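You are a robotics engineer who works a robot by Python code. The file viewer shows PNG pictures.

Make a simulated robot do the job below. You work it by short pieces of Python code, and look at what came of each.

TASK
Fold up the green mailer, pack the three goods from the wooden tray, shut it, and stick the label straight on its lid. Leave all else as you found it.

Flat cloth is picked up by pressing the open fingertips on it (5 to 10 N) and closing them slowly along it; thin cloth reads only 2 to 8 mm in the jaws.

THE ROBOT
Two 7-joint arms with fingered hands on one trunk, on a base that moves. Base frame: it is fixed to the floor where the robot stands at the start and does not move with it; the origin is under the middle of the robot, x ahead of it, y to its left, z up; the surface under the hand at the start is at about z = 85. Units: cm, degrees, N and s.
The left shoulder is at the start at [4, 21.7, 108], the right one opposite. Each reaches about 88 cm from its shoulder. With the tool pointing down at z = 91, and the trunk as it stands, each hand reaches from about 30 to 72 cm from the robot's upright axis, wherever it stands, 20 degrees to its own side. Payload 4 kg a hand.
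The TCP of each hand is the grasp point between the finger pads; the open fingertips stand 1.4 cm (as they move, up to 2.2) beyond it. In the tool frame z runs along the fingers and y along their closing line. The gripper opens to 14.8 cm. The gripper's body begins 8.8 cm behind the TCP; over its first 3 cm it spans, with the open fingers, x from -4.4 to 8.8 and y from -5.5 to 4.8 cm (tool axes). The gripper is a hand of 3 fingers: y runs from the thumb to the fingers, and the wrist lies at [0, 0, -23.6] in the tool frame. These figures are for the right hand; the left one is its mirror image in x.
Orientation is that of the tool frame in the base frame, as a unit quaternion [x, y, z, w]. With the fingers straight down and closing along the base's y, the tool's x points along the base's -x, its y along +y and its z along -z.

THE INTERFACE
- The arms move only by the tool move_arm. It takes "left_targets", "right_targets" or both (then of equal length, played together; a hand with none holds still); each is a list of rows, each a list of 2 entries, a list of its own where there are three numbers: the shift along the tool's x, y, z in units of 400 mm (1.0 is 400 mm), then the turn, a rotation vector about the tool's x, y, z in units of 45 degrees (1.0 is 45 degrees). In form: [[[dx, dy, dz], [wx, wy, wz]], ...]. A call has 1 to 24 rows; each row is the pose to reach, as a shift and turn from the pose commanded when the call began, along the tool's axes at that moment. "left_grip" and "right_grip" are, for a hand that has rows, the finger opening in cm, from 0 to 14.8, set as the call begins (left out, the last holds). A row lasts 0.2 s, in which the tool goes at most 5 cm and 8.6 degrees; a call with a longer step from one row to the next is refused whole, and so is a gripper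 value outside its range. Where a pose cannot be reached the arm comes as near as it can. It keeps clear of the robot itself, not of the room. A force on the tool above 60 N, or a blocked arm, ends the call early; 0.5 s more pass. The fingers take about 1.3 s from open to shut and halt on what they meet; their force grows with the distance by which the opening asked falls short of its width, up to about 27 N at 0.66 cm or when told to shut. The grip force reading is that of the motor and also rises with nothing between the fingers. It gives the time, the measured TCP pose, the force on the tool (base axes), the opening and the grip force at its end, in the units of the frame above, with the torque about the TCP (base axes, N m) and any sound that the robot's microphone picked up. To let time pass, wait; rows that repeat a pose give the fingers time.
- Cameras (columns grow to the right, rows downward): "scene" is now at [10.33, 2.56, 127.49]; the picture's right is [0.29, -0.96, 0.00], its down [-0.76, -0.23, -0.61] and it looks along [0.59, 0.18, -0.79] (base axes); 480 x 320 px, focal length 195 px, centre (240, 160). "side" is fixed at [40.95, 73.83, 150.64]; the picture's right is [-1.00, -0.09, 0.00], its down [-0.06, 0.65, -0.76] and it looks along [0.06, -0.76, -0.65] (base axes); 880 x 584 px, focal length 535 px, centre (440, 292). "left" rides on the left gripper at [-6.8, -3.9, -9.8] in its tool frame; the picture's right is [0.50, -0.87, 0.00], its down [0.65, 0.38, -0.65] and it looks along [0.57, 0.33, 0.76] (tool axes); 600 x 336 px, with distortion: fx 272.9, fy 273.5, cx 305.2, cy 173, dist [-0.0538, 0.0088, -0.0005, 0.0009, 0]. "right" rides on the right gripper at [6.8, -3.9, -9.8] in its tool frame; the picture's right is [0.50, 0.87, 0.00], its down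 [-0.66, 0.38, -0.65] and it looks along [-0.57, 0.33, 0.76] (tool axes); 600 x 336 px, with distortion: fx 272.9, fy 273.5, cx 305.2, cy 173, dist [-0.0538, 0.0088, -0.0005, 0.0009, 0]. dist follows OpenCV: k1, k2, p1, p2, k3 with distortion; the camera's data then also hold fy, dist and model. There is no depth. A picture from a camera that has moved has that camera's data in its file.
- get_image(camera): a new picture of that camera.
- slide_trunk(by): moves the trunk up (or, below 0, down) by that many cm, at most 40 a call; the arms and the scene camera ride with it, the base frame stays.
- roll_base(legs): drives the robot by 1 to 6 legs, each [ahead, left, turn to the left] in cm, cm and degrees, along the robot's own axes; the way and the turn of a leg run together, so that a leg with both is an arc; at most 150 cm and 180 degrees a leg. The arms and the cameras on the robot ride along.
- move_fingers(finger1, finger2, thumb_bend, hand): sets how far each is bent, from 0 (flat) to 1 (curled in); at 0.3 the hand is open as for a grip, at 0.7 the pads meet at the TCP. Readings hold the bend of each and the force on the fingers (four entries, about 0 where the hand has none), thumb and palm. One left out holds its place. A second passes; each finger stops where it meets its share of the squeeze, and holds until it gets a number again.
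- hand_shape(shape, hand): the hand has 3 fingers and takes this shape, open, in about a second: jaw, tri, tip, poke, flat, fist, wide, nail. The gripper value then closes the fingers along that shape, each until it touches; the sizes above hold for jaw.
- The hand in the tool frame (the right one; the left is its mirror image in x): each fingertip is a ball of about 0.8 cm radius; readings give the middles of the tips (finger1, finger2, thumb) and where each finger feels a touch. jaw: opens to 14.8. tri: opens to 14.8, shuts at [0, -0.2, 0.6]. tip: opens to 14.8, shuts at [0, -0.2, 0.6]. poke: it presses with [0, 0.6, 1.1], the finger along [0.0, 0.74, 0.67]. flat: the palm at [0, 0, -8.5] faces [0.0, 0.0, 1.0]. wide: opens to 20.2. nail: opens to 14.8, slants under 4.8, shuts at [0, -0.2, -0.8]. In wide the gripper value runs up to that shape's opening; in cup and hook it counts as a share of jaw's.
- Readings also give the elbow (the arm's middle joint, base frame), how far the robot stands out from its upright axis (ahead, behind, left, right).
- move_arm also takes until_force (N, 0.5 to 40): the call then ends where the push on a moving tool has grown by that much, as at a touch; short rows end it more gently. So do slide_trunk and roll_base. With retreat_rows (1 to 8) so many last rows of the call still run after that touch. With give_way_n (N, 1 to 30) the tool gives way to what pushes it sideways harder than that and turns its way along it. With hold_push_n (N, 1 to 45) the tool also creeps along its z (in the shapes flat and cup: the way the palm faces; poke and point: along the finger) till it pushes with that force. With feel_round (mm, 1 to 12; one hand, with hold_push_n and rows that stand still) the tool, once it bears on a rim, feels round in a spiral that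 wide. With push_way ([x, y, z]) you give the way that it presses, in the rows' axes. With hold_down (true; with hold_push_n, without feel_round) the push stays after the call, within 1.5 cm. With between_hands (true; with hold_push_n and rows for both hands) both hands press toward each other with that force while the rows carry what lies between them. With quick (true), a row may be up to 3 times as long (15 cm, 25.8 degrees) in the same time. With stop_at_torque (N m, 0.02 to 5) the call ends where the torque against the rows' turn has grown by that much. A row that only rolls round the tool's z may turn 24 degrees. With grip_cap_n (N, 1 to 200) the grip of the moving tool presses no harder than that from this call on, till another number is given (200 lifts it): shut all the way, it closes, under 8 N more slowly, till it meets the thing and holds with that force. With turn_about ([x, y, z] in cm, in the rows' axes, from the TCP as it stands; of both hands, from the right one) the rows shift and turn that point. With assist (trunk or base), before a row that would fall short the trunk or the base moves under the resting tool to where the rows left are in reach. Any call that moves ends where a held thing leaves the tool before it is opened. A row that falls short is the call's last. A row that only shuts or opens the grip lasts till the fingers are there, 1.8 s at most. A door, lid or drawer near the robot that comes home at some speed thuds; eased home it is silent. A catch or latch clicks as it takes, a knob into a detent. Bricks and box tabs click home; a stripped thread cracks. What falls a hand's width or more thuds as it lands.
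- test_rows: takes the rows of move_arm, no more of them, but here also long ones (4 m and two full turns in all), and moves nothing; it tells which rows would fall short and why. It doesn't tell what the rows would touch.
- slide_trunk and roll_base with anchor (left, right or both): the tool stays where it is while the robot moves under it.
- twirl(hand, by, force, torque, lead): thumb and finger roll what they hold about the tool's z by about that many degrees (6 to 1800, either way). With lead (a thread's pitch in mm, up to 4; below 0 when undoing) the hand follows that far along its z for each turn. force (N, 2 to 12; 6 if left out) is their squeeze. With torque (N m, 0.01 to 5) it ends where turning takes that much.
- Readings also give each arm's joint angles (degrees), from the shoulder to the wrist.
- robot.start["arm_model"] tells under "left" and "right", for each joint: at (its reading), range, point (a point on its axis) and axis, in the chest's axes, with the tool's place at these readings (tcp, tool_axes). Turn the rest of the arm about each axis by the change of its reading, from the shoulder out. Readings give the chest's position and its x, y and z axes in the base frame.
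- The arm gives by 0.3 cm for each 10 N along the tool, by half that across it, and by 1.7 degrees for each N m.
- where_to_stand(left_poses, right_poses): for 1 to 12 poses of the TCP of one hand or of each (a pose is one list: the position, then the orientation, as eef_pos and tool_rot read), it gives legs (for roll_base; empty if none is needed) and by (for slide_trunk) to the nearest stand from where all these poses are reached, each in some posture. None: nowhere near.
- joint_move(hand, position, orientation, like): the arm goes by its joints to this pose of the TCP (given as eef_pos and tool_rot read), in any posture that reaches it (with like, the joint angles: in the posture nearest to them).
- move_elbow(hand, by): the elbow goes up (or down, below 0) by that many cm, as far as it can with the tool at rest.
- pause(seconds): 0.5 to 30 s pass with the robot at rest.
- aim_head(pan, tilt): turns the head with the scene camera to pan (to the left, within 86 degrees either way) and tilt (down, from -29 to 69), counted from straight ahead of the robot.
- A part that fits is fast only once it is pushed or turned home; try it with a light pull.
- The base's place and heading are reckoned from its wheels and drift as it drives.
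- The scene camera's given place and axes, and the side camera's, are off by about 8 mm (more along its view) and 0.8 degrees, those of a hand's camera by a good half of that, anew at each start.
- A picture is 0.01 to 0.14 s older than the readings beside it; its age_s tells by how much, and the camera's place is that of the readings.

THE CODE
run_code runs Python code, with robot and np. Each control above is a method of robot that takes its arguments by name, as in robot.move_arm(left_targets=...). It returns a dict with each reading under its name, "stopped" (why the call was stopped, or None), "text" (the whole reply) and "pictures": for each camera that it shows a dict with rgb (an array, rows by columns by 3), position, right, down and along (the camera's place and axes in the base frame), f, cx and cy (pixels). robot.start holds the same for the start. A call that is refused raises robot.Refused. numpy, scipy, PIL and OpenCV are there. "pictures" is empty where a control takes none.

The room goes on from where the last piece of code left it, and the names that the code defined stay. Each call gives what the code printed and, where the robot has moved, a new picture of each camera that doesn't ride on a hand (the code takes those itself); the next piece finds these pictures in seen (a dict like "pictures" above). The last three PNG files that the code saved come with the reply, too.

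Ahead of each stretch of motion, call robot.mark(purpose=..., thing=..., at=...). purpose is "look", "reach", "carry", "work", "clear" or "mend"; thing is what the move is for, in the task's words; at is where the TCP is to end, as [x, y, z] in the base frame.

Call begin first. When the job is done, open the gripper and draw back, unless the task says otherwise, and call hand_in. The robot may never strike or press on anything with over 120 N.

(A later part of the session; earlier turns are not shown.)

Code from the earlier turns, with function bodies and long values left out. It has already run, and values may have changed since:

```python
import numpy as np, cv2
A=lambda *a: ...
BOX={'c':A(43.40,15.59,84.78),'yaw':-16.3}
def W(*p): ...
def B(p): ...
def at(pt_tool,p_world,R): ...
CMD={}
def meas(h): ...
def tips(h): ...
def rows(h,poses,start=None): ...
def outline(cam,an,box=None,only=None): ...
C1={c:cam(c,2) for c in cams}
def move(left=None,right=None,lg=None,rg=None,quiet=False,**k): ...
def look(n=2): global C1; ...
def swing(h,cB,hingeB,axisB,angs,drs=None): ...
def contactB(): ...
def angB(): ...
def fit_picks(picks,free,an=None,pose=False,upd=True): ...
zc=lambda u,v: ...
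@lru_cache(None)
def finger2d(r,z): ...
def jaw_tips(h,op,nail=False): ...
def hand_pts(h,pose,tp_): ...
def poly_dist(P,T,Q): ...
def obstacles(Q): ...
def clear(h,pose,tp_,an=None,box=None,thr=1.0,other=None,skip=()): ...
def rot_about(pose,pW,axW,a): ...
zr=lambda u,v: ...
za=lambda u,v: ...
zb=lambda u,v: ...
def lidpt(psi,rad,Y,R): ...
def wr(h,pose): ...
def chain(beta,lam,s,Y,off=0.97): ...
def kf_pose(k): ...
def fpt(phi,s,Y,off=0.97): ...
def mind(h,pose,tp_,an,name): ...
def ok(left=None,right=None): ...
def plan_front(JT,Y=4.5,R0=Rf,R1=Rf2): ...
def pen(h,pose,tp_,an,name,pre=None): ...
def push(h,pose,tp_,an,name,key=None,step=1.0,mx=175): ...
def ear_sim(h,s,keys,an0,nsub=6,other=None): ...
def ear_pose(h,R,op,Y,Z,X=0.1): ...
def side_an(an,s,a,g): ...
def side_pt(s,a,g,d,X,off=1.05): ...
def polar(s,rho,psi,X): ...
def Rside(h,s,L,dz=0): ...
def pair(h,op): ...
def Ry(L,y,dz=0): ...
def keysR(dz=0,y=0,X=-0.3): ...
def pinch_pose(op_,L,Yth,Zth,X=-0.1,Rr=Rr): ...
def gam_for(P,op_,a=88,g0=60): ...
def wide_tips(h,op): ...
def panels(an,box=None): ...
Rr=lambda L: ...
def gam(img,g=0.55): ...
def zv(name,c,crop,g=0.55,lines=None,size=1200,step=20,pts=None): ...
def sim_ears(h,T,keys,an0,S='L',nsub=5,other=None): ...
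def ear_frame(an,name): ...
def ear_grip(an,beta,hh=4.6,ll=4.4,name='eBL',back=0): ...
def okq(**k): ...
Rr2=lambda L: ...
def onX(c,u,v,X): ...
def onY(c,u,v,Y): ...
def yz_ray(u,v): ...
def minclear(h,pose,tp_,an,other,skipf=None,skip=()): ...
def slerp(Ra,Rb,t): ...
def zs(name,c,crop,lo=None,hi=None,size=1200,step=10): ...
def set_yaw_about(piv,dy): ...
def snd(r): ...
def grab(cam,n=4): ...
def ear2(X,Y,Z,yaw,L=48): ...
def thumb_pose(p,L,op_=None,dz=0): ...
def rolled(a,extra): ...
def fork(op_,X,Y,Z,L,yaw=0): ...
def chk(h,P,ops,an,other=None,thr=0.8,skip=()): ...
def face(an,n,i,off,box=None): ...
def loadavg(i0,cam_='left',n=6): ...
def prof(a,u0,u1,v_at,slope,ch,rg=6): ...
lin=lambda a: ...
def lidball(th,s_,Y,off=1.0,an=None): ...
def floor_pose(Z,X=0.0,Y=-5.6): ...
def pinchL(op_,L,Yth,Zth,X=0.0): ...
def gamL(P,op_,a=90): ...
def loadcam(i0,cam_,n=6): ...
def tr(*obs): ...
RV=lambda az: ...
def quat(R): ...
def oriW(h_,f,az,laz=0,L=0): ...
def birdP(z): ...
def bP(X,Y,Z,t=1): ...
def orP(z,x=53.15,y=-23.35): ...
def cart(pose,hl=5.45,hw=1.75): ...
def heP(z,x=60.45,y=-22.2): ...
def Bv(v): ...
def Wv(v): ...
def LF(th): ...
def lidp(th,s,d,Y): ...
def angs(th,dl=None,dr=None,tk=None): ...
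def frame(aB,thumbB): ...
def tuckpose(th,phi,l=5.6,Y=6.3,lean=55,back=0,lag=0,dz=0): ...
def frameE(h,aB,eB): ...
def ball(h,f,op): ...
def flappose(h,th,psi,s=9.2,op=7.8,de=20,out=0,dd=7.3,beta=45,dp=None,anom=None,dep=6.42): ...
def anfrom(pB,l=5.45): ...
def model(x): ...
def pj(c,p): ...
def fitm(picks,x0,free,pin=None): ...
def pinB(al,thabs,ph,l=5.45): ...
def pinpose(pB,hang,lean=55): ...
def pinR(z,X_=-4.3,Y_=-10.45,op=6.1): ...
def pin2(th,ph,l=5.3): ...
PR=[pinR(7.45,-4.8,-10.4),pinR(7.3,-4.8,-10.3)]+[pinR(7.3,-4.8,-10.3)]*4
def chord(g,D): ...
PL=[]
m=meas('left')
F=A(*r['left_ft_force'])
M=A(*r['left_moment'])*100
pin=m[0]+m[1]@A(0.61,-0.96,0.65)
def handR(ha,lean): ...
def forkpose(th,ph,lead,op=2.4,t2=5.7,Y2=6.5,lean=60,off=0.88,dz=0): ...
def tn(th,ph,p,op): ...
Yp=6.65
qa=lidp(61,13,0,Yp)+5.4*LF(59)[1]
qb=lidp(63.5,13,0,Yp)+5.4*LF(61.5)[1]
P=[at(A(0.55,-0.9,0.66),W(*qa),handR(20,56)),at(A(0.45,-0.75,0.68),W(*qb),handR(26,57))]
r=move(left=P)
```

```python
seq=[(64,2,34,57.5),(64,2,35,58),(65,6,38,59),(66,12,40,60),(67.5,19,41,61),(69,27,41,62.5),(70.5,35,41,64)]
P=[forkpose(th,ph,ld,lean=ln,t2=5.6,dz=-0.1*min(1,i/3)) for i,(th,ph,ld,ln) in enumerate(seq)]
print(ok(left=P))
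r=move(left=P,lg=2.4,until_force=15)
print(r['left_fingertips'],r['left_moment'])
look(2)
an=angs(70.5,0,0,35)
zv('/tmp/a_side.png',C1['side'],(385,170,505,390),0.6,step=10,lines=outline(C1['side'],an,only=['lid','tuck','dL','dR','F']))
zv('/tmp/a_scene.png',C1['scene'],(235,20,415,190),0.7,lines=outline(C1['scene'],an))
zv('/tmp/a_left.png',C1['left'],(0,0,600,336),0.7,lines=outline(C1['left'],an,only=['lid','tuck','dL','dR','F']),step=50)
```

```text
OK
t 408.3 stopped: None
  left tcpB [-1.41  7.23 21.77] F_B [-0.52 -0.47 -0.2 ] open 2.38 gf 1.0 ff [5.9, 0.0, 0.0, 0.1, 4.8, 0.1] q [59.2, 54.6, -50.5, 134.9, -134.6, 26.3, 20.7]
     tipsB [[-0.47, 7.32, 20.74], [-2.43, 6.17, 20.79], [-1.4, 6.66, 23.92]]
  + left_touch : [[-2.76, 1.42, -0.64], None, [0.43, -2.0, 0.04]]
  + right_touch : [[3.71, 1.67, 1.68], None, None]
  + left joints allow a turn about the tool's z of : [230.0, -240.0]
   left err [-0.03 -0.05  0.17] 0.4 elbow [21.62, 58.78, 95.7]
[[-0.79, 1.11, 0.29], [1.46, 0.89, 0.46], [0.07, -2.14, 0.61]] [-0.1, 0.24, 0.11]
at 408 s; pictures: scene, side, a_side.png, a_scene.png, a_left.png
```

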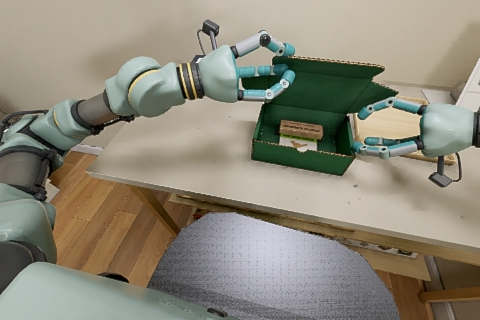

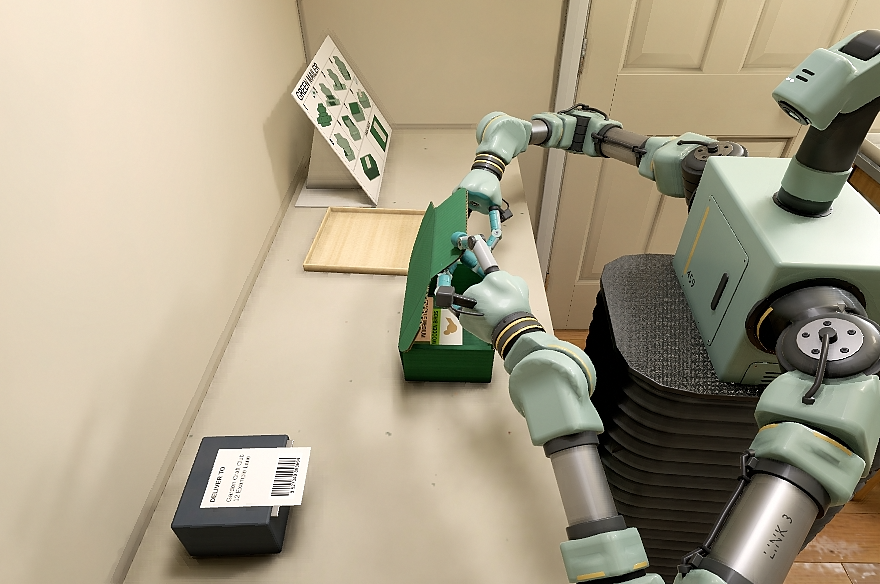

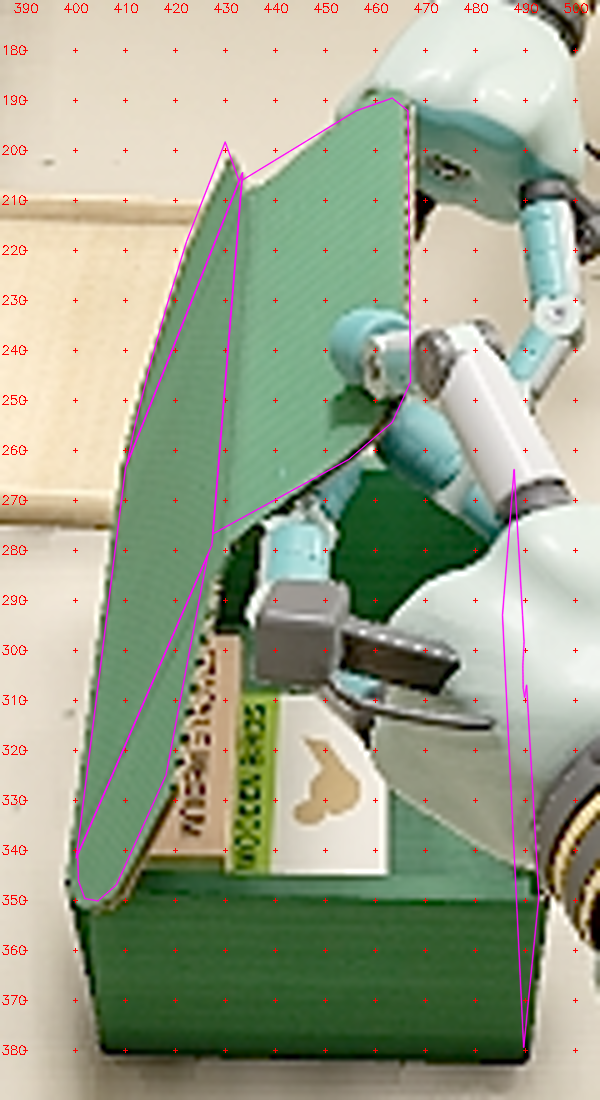

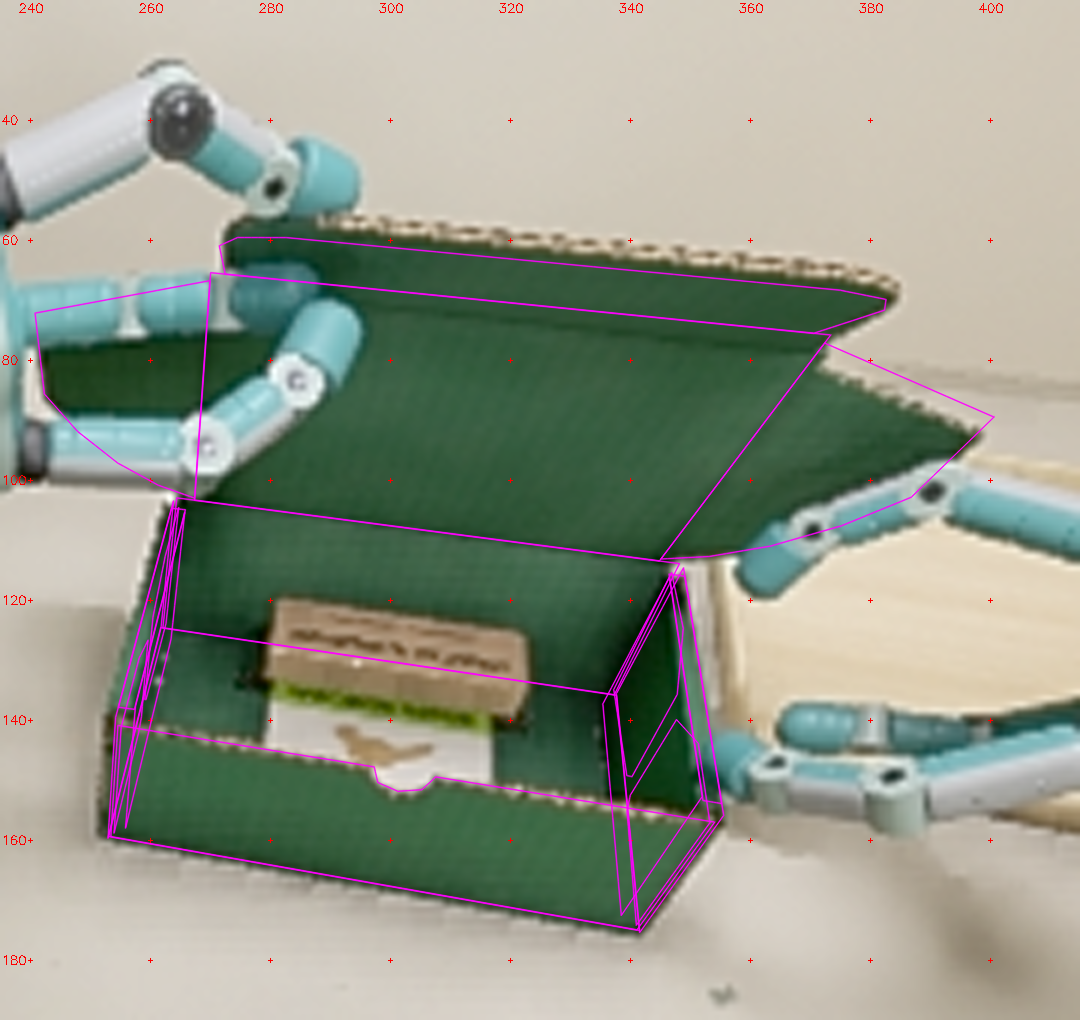

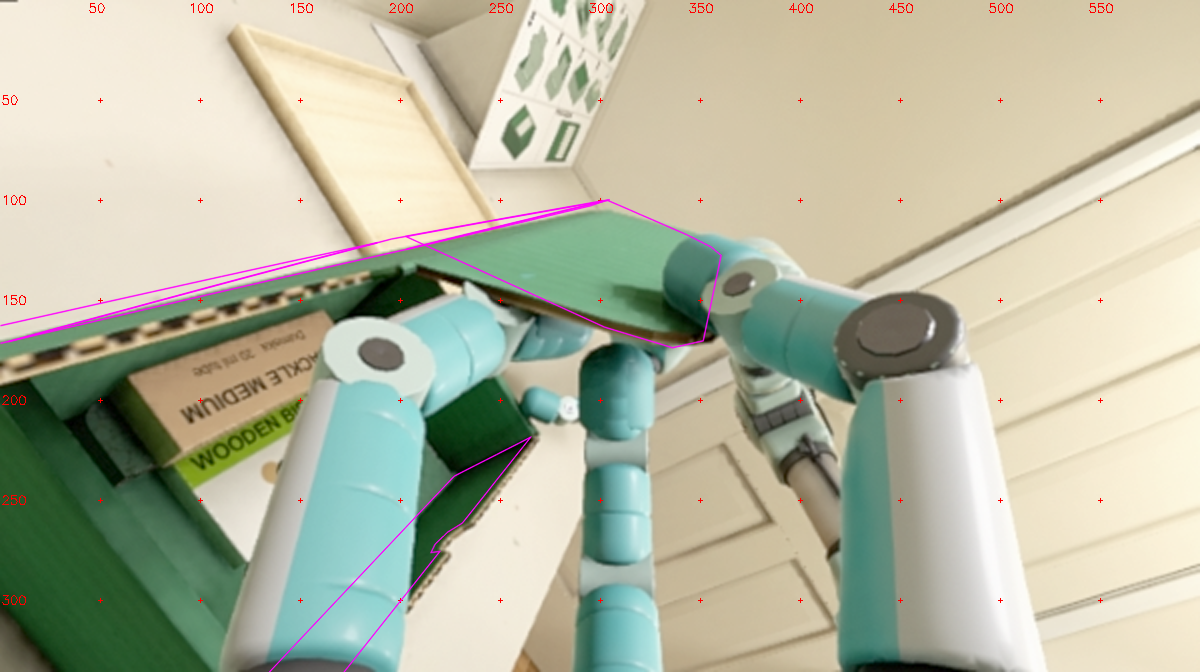

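```python
seq=[(71.5,42,41,65,5.55),(72.5,49,41,66,5.5),(73.5,56,40,67,5.45),(74.5,63,38,68,5.4),(75.5,70,34,68,5.35),(76.5,77,29,68,5.3)]
P=[forkpose(th,ph,ld,lean=ln,t2=t2,dz=-0.2) for i,(th,ph,ld,ln,t2) in enumerate(seq)]
print(robot.test_rows(left_targets=rows('left',P))['text'])
r=move(left=P,until_force=10)
print(r['left_fingertips'],r['left_moment'])
look(2)
an=angs(75,0,0,72)
zv('/tmp/a_side.png',C1['side'],(385,170,505,390),0.6,step=10,lines=outline(C1['side'],an,only=['lid','tuck','dL','dR','F']))
zv('/tmp/a_scene.png',C1['scene'],(235,20,415,190),0.7,lines=outline(C1['scene'],an))
zv('/tmp/a_left.png',C1['left'],(0,0,600,336),0.7,lines=outline(C1['left'],an,only=['lid','tuck','dL','dR','F']),step=50)
```

```text
every row is in reach
left fingertips at the last pose, as now bent (base frame): [[45.2, 14.6, 103.4], [43.5, 13.5, 102.6], [43.2, 14.0, 106.0]]
t 410.1 stopped: None
  left tcpB [-0.65  7.32 19.26] F_B [-3.97  0.7   3.6 ] open 2.44 gf 4.1 ff [1.7, 0.0, 0.0, 0.0, 4.6, 0.0] q [63.7, 57.2, -68.8, 126.0, -131.3, -5.2, 4.2]
     tipsB [[0.83, 7.35, 19.06], [-1.2, 6.38, 17.96], [-1.69, 6.7, 21.62]]
  + left_touch : [[-3.13, 1.11, -0.68], None, [0.35, -2.31, 0.15]]
  + right_touch : [[3.62, 1.44, 1.45], None, None]
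  + left joints allow a turn about the tool's z of : [200.0, -190.0]
   left err [-0.21  0.01  0.39] 0.3 elbow [20.84, 60.34, 97.19]
[[-1.11, 0.91, 0.41], [1.39, 0.86, 0.45], [-0.02, -2.56, 0.68]] [-0.06, 0.04, 0.04]
at 410 s; pictures: scene, side, a_side.png, a_scene.png, a_left.png
```

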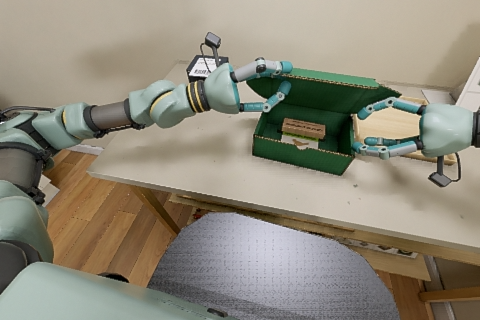

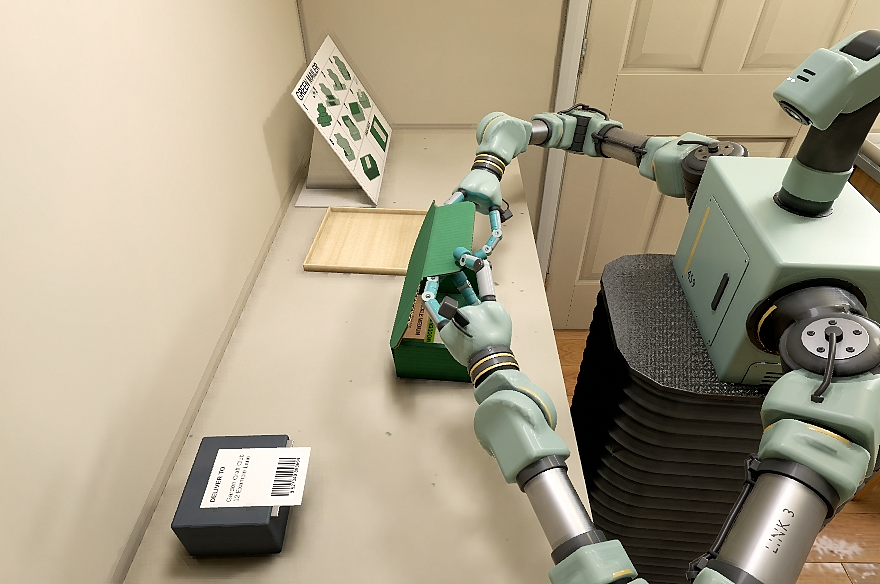

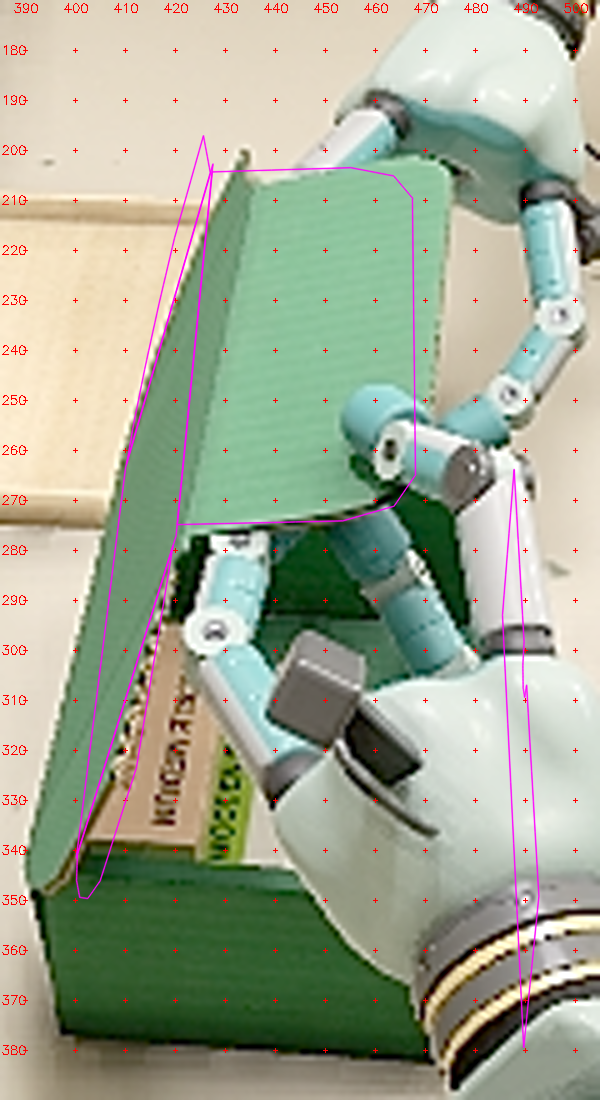

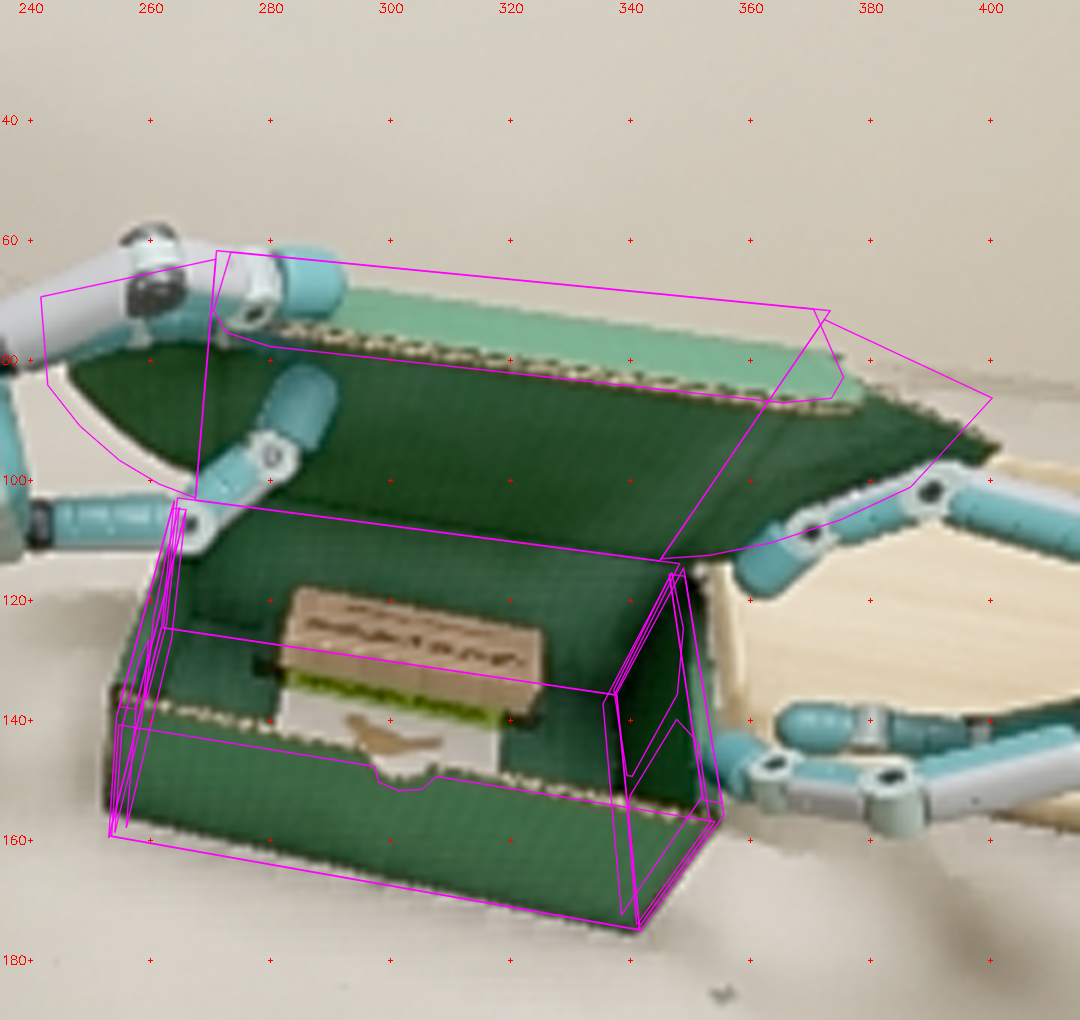

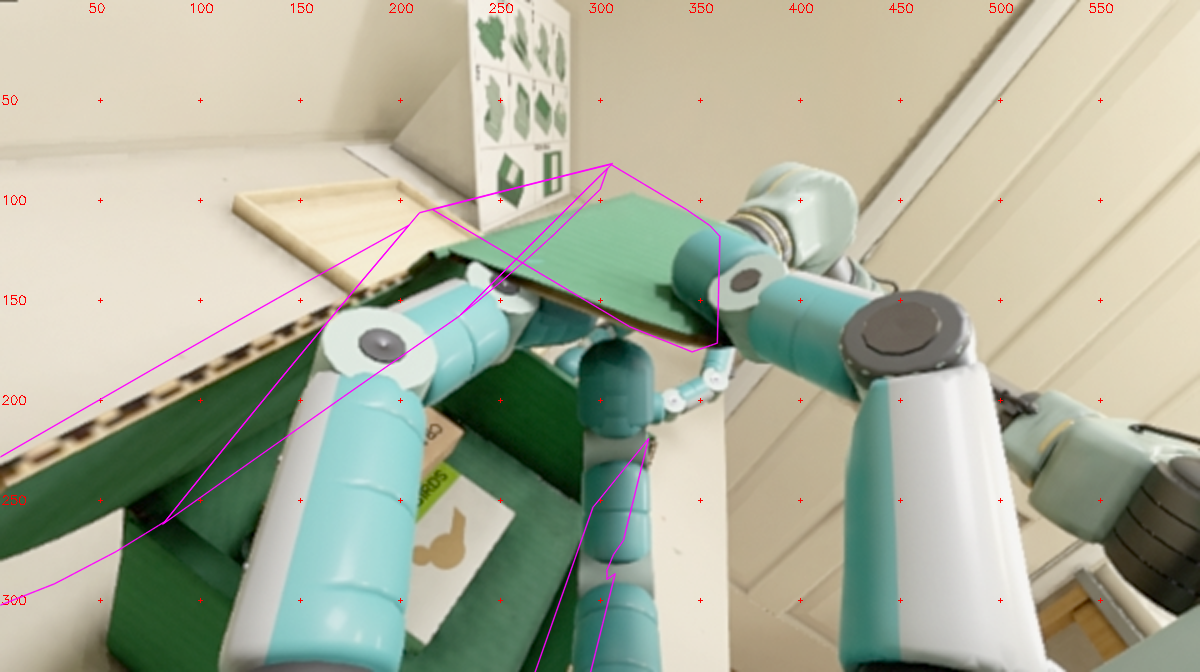

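```python
look(3)
zv('/tmp/a_side.png',C1['side'],(380,190,500,390),0.6,step=10)
zv('/tmp/a_scene.png',C1['scene'],(235,50,415,190),0.7,step=10)
zv('/tmp/a_right.png',C1['right'],(150,0,560,336),0.6,step=20)
```

```text
at 410 s; pictures: a_side.png, a_scene.png, a_right.png
```

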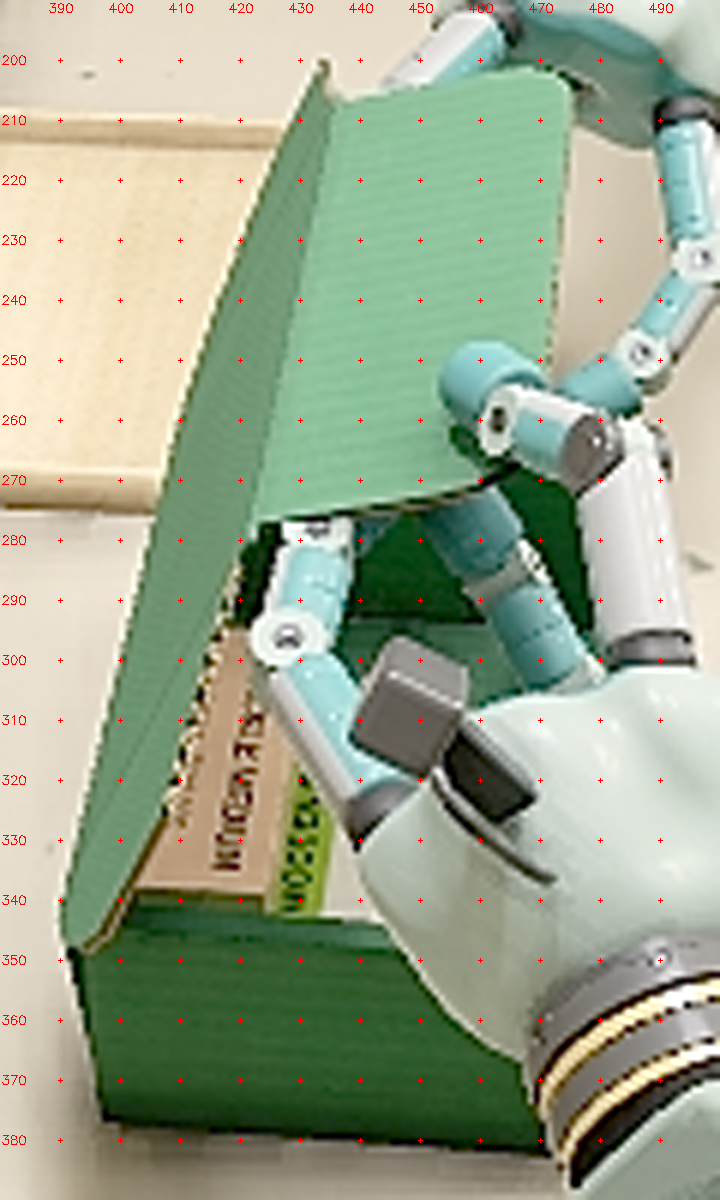

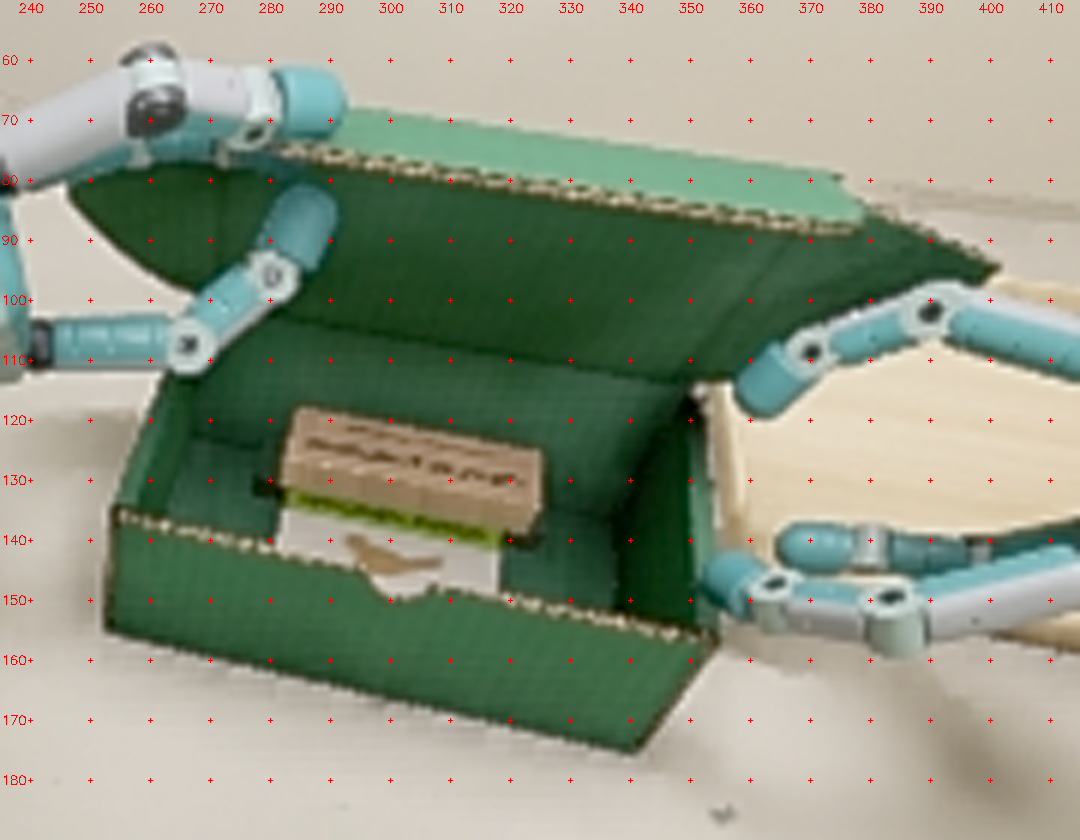

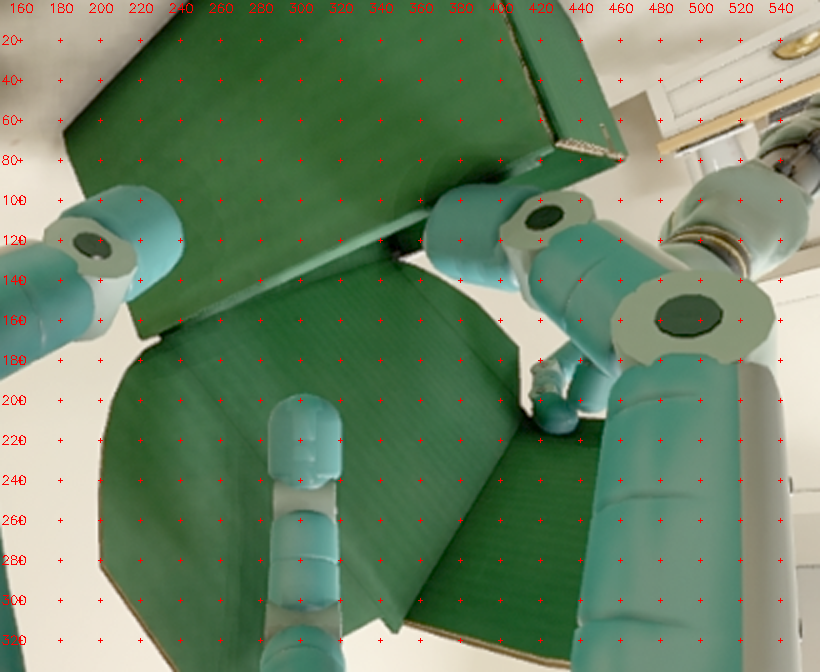

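```python
sc,sd,lf,rt=C1['scene'],C1['side'],C1['left'],C1['right']
picks=[(sc,'ftopL',(253.5,135.5)),(sc,'ftopR',(355,156.5)),(sc,'fbotL',(252.5,155.3)),(sc,'fbotR',(341,175.7)),(sc,'flR',(401.5,94.5)),(sc,'lidcR',(375.5,79)),(sc,'ttR',(377,87.5)),
(sd,'bbotL',(397.5,377)),(sd,'flR',(434,200)),(sd,'tcL',(422.5,276.5)),(sd,'tcR',(436,207)),(sd,'ttR',(473,202.5)),(sd,'flL',(407.5,326)),
(rt,'bbotR',(182,66)),(rt,'ftopR',(427,72)),(rt,'ftopL',(463,79)),(rt,'fl2R',(200.5,283)),(rt,'lidcR',(349,316)),(rt,'flL',(409,174)),(lf,'lidcL',(218,128)),(lf,'tcR',(316,97))]
X=fitm(picks,[45,7,0,0,68,55,0,0],[0,1,2,4,5,6,7])
BOX['c']=A(X[0],X[1],85.); BOX['yaw']=float(X[2]); th0,ph0=X[4],X[5]
pc=CMD['left']; print(tn(th0,ph0,pc,2.4),[B(t).round(2) for t in tips('left')], Bv(-pc[1][:,2]))
print(clear('left',meas('left'),[A(*t) for t in r['left_fingertips']],angs(th0,X[6],X[7],ph0),thr=1.5,skip=('tuck',)))
print(clear('right',meas('right'),wide_tips('right',6.1),angs(th0,X[6],X[7],ph0),thr=1.5,skip=('eFR','oR','iR','sR')))
```

```text
x [45.56  7.26 -0.52  0.   66.84 52.   -2.44  1.38] res [0.14, 0.18, -0.36, -0.03, 0.1, 0.17, -0.23, -0.1, 0.2, -0.13, -0.25, 0.06, -0.16, -0.03, -0.27, -0.06, 0.28, -0.12, 0.23, 0.09, 0.19, -0.01, -0.14, -0.03, 0.12, -0.29, -0.18, 0.22, -0.19, -0.08, -0.05, -0.14, 0.18, 0.25, 0.04, 0.24, 0.25, 0.32, -0.04, -0.12, -0.1, -0.16]
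[[1.3, 0.86, 7.3], [3.52, 3.09, 5.9], [4.51, -0.17, 6.5]] [array([-0.31,  7.48, 19.06]), array([-2.28,  6.39, 17.96]), array([-2.78,  6.68, 21.62])] [-0.38  0.91 -0.18]
f0_mid/lid 0.3 f0_mid/dL 0.4 f0_dist/lid 0.4 f0_dist/dL 0.6 f0_tip/lid 1.4 f0_prox/dL 1.4
f1_mid/dR 1.2 f0_dist/F 1.2 f0_tip/F 1.5
at 410 s; pictures: none, as the robot has not moved
```

```python
seq=[(66,59,40,66,4.5),(65.3,66,35.5,66,4.5),(64.7,73,31,66,4.45),(64.3,80,26,66,4.4),(64,87,21,66,4.35),(64,94,16,66,4.3)]
P=[forkpose(th,ph,ld,lean=ln,t2=t2,off=0.15) for (th,ph,ld,ln,t2) in seq]
for s_,p in zip(seq,P):
    T=[A(-1.5,1.0,0.5),A(1.5,0.9,0.5),A(0,-2.5,0.68)]
    q=(p[0]+Wv(A(-0.2,0,0.35)),p[1])
    print(s_[:2],B(p[0]).round(1),round(wr('left',p),1),tn(s_[0],s_[1],q,2.4),clear('left',q,T,angs(s_[0],-1,1,s_[1]),thr=0.7,skip=('tuck',)))
pr=CMD['right']; print(B(pr[0]),B(meas('right')[0]))
PRr=[(pr[0]+A(0,0,-0.15*min(i+1,2)),pr[1]) for i in range(len(P))]
print(ok(P,PRr))
```

```text
(66, 59) [-1.7  7.3 18.2] 37.1 [[1.6, 0.81, 7.2], [4.02, 2.84, 5.8], [4.74, -0.47, 6.5]] f0_mid/dL 0.2 f0_mid/lid 0.2 f0_dist/lid 0.2 f0_dist/dL 0.4
(65.3, 66) [-1.8  7.3 17.6] 37.5 [[1.67, 1.02, 7.2], [4.24, 2.86, 5.8], [4.7, -0.5, 6.5]] f0_mid/dL 0.2 f0_mid/lid 0.3 f0_dist/lid 0.4 f0_dist/dL 0.5
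(64.7, 73) [-1.8  7.3 17. ] 38.2 [[1.7, 1.23, 7.2], [4.41, 2.86, 5.8], [4.6, -0.53, 6.5]] f0_mid/dL 0.2 f0_mid/lid 0.3 f0_dist/lid 0.4 f0_dist/dL 0.5
(64.3, 80) [-1.6  7.3 16.4] 38.8 [[1.76, 1.46, 7.2], [4.6, 2.85, 5.8], [4.5, -0.54, 6.5]] f0_mid/dL 0.2 f0_mid/lid 0.3 f0_dist/lid 0.4 f0_dist/dL 0.5
(64, 87) [-1.4  7.3 15.9] 39.5 [[1.85, 1.68, 7.2], [4.8, 2.82, 5.8], [4.4, -0.55, 6.5]] f0_mid/dL 0.1 f0_mid/lid 0.2 f0_dist/lid 0.3 f0_dist/dL 0.4
(64, 94) [-1.1  7.3 15.5] 40.2 [[1.95, 1.89, 7.2], [4.99, 2.77, 5.8], [4.3, -0.55, 6.5]] f0_mid/dL -0.1 f0_mid/lid 0.1 f0_dist/lid 0.2 f0_dist/dL 0.3
[ -1.5  -12.35   8.02] [ -1.29 -12.58   9.  ]
OK
at 410 s; pictures: scene, side
```

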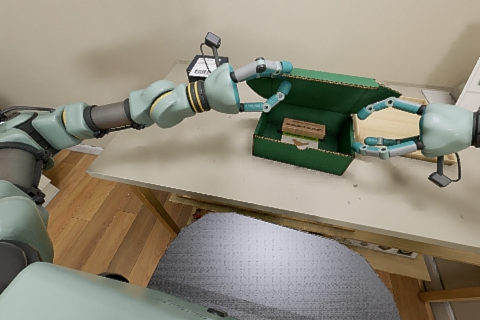

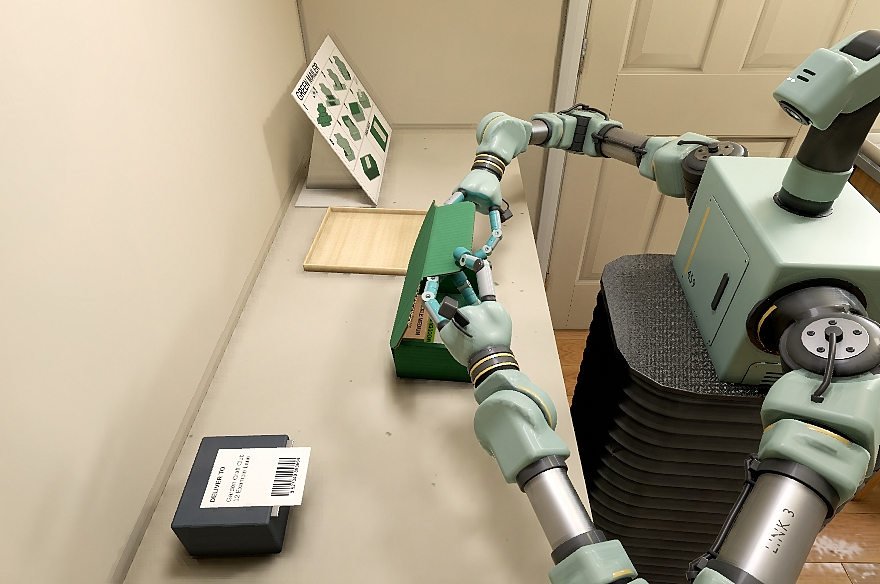

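```python
seq=[(66,59,40,65,4.55),(65.3,66,35,64,4.6),(64.7,73,30,63,4.6),(64.3,80,24,62,4.55),(64,87,18,62,4.5),(64,94,12,62,4.45)]
P=[forkpose(th,ph,ld,lean=ln,t2=t2,off=0.15) for (th,ph,ld,ln,t2) in seq]
print(ok(P,PRr),[round(wr('left',p),1) for p in P])
r=move(left=P,right=PRr,until_force=12)
if not r['stopped']: CMD['right']=PRr[-1]; CMD['left']=P[-1]
print(r['left_fingertips'],r['left_moment'])
look(2)
an=angs(64,0,0,92)
zv('/tmp/a_side.png',C1['side'],(380,190,500,390),0.6,step=10,lines=outline(C1['side'],an,only=['lid','tuck','dL','dR','F']))
zv('/tmp/a_scene.png',C1['scene'],(235,50,415,190),0.7,lines=outline(C1['scene'],an))
zv('/tmp/a_left.png',C1['left'],(0,0,600,336),0.7,lines=outline(C1['left'],an,only=['lid','tuck','dL','dR','F']),step=50)
```

```text
OK [np.float64(36.8), np.float64(36.8), np.float64(37.1), np.float64(37.4), np.float64(38.0), np.float64(38.6)]
t 412.4 stopped: stopped in row 6 (left hand): the held thing left the tool; the commanded pose is now the measured one
  left tcpB [-1.84  7.18 16.43] F_B [-1.6  -0.51  2.8 ] open 2.39 gf 0.1 ff [0.0, 0.0, 0.1, 0.0, 3.2, 0.0] q [51.6, 53.5, -63.9, 122.1, -134.7, -16.1, -5.7]
     tipsB [[0.16, 7.49, 16.89], [-2.05, 5.85, 14.88], [-3.04, 6.54, 18.25]]
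  right tcpB [ -1.17 -12.53   9.39] F_B [ 3.18  2.33 11.2 ] open 6.08 gf 0.1 ff [10.8, 0.6, 0.1, 0.1, 0.1, 0.0] q [68.2, 62.0, -58.2, 119.1, -92.1, 60.0, 111.7]
     tipsB [[-4.9, -10.91, 8.56], [1.32, -10.81, 11.8], [0.31, -14.46, 6.35]]
  + left_touch : [None, None, [0.16, -1.81, 0.53]]
  + right_touch : [[3.89, 1.36, 1.58], [-6.19, 3.07, -4.37], None]
  + left joints allow a turn about the tool's z of : [190.0, -200.0]
  + right joints allow a turn about the tool's z of : [60.0, -280.0]
  + stopped in row 6 (left hand) : the held thing left the tool; the commanded pose is now the measured one
   left err [-0.45 -0.09  1.1 ] 0.4 elbow [20.28, 58.69, 92.26]
   right err [ 0.34 -0.19  1.67] 2.2 elbow [18.78, -43.35, 99.98]
[[-1.74, 0.99, 0.57], [1.67, 1.03, 0.61], [0.02, -2.15, 0.73]] [0.02, 0.04, -0.02]
at 412 s; pictures: scene, side, a_side.png, a_scene.png, a_left.png
```

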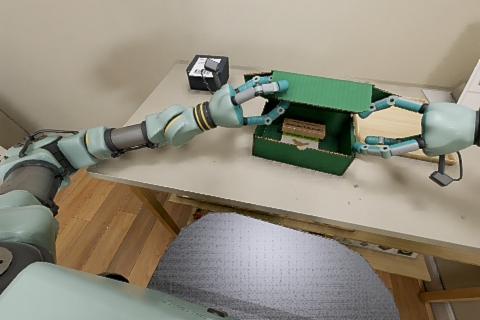

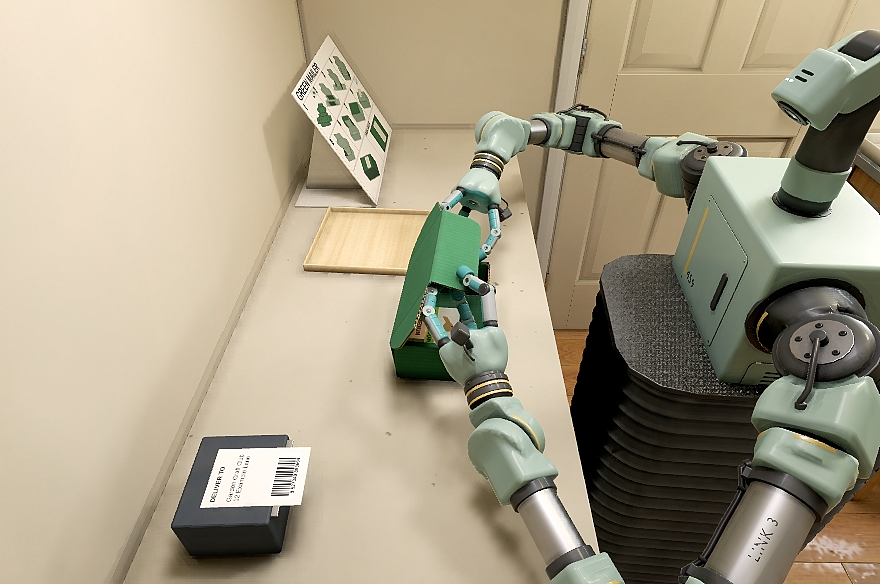

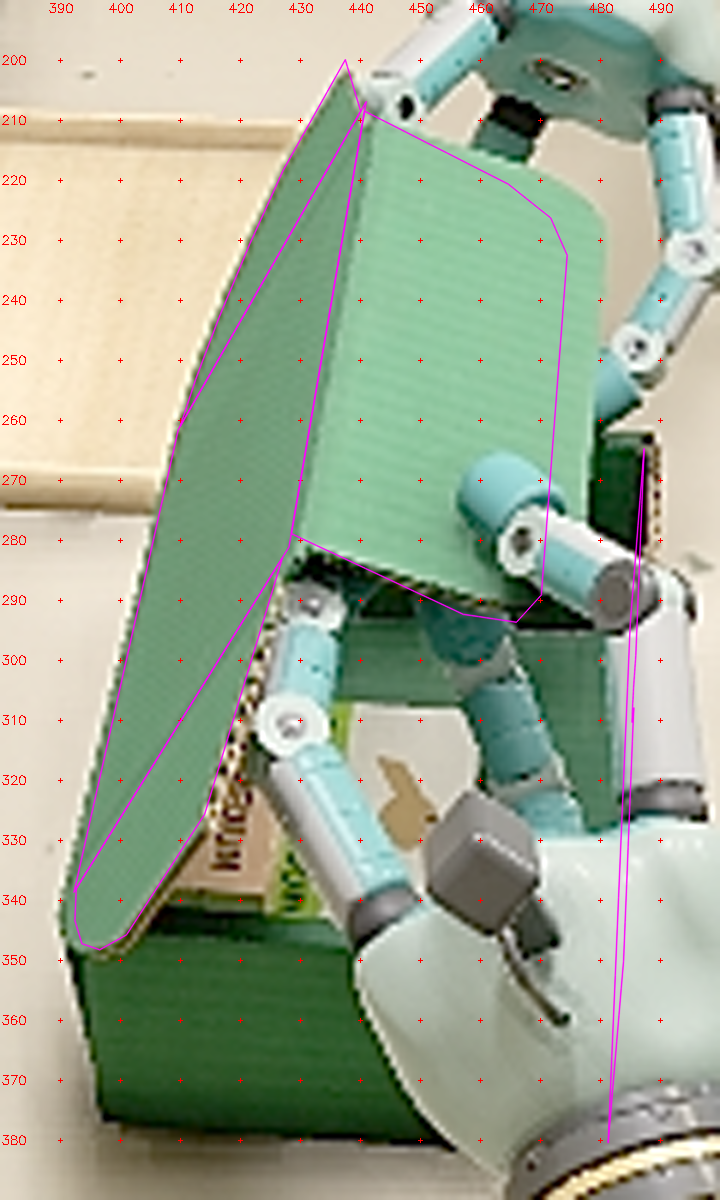

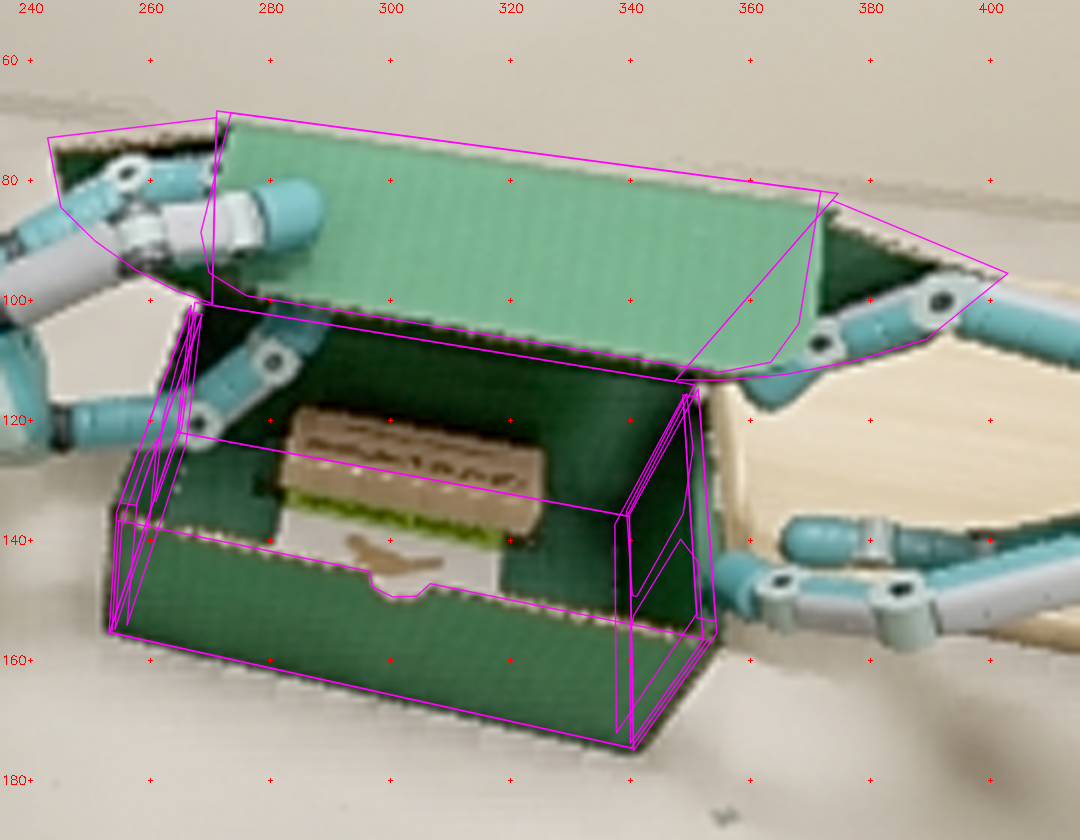

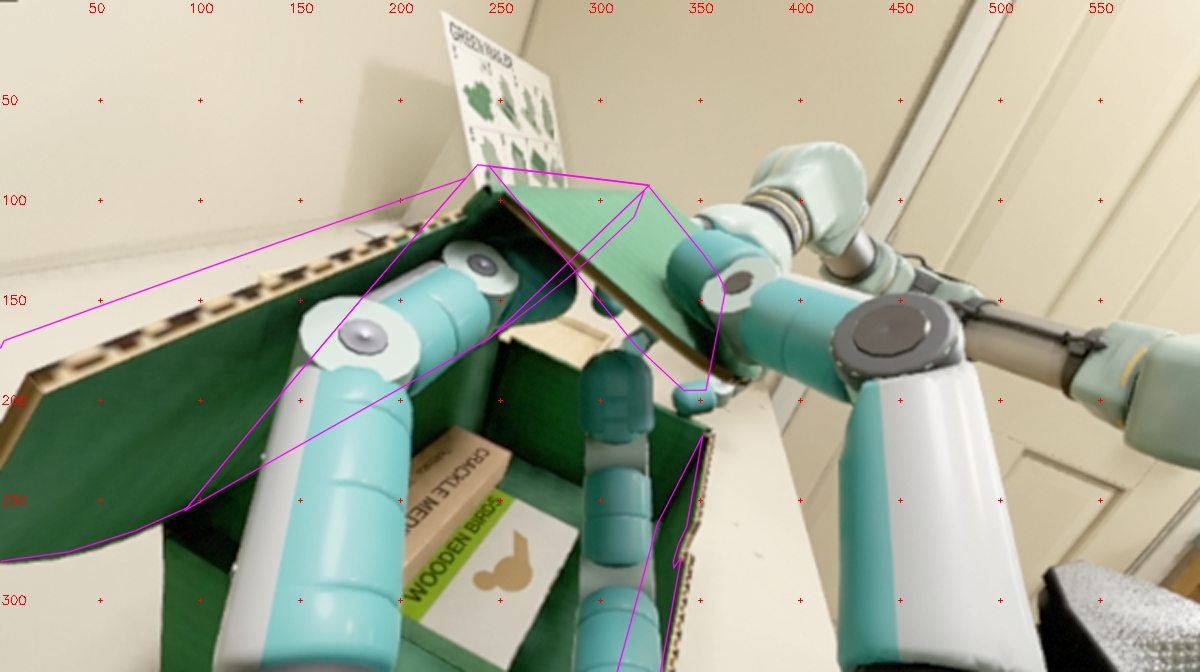

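```python
pc=CMD['left']; print(tn(62.7,78,pc,2.4), B(pc[0]))
_,et,_=LF(0); 
# hand angle now
yy=Bv(pc[1][:,1]); print('hand angle',np.degrees(np.arctan2(-yy[0],-yy[2])))
seq=[(63,85,17,62,4.75),(63,91,11,62,4.7),(63,97,5,62,4.65),(63,103,-1,62,4.6)]
P=[forkpose(th,ph,ld,lean=ln,t2=t2,off=0.7) for (th,ph,ld,ln,t2) in seq]
for s_,p in zip(seq,P):
    T=[A(-1.73,1.0,0.6),A(1.7,1.0,0.6),A(0,-2.2,0.68)]
    q=(p[0]+Wv(A(-0.1,0,0.1)),p[1])
    print(s_[:2],B(p[0]).round(1),round(wr('left',p),1),tn(s_[0],s_[1],q,2.4),clear('left',q,T,angs(s_[0],-1,1,s_[1]),thr=0.7,skip=('tuck',)))
print(ok(left=P))
```

```text
[[1.48, 1.75, 7.2], [4.22, 3.1, 5.6], [4.19, -0.26, 6.4]] [-1.84  7.18 16.43]
hand angle -41.78005472346409
(63, 85) [-2.4  7.3 16.1] 36.9 [[2.47, 1.59, 7.3], [5.39, 2.49, 5.7], [4.81, -0.83, 6.5]] 
(63, 91) [-2.2  7.3 15.7] 37.2 [[2.67, 1.82, 7.3], [5.67, 2.4, 5.7], [4.74, -0.84, 6.5]] 
(63, 97) [-2.   7.3 15.3] 37.6 [[2.89, 2.02, 7.3], [5.94, 2.28, 5.7], [4.68, -0.84, 6.5]] 
(63, 103) [-1.7  7.3 14.9] 38.0 [[3.14, 2.19, 7.3], [6.19, 2.13, 5.7], [4.61, -0.84, 6.5]] f1_prox/iL 0.6 f1_prox/sL 0.6
OK
at 412 s; pictures: scene, side
```

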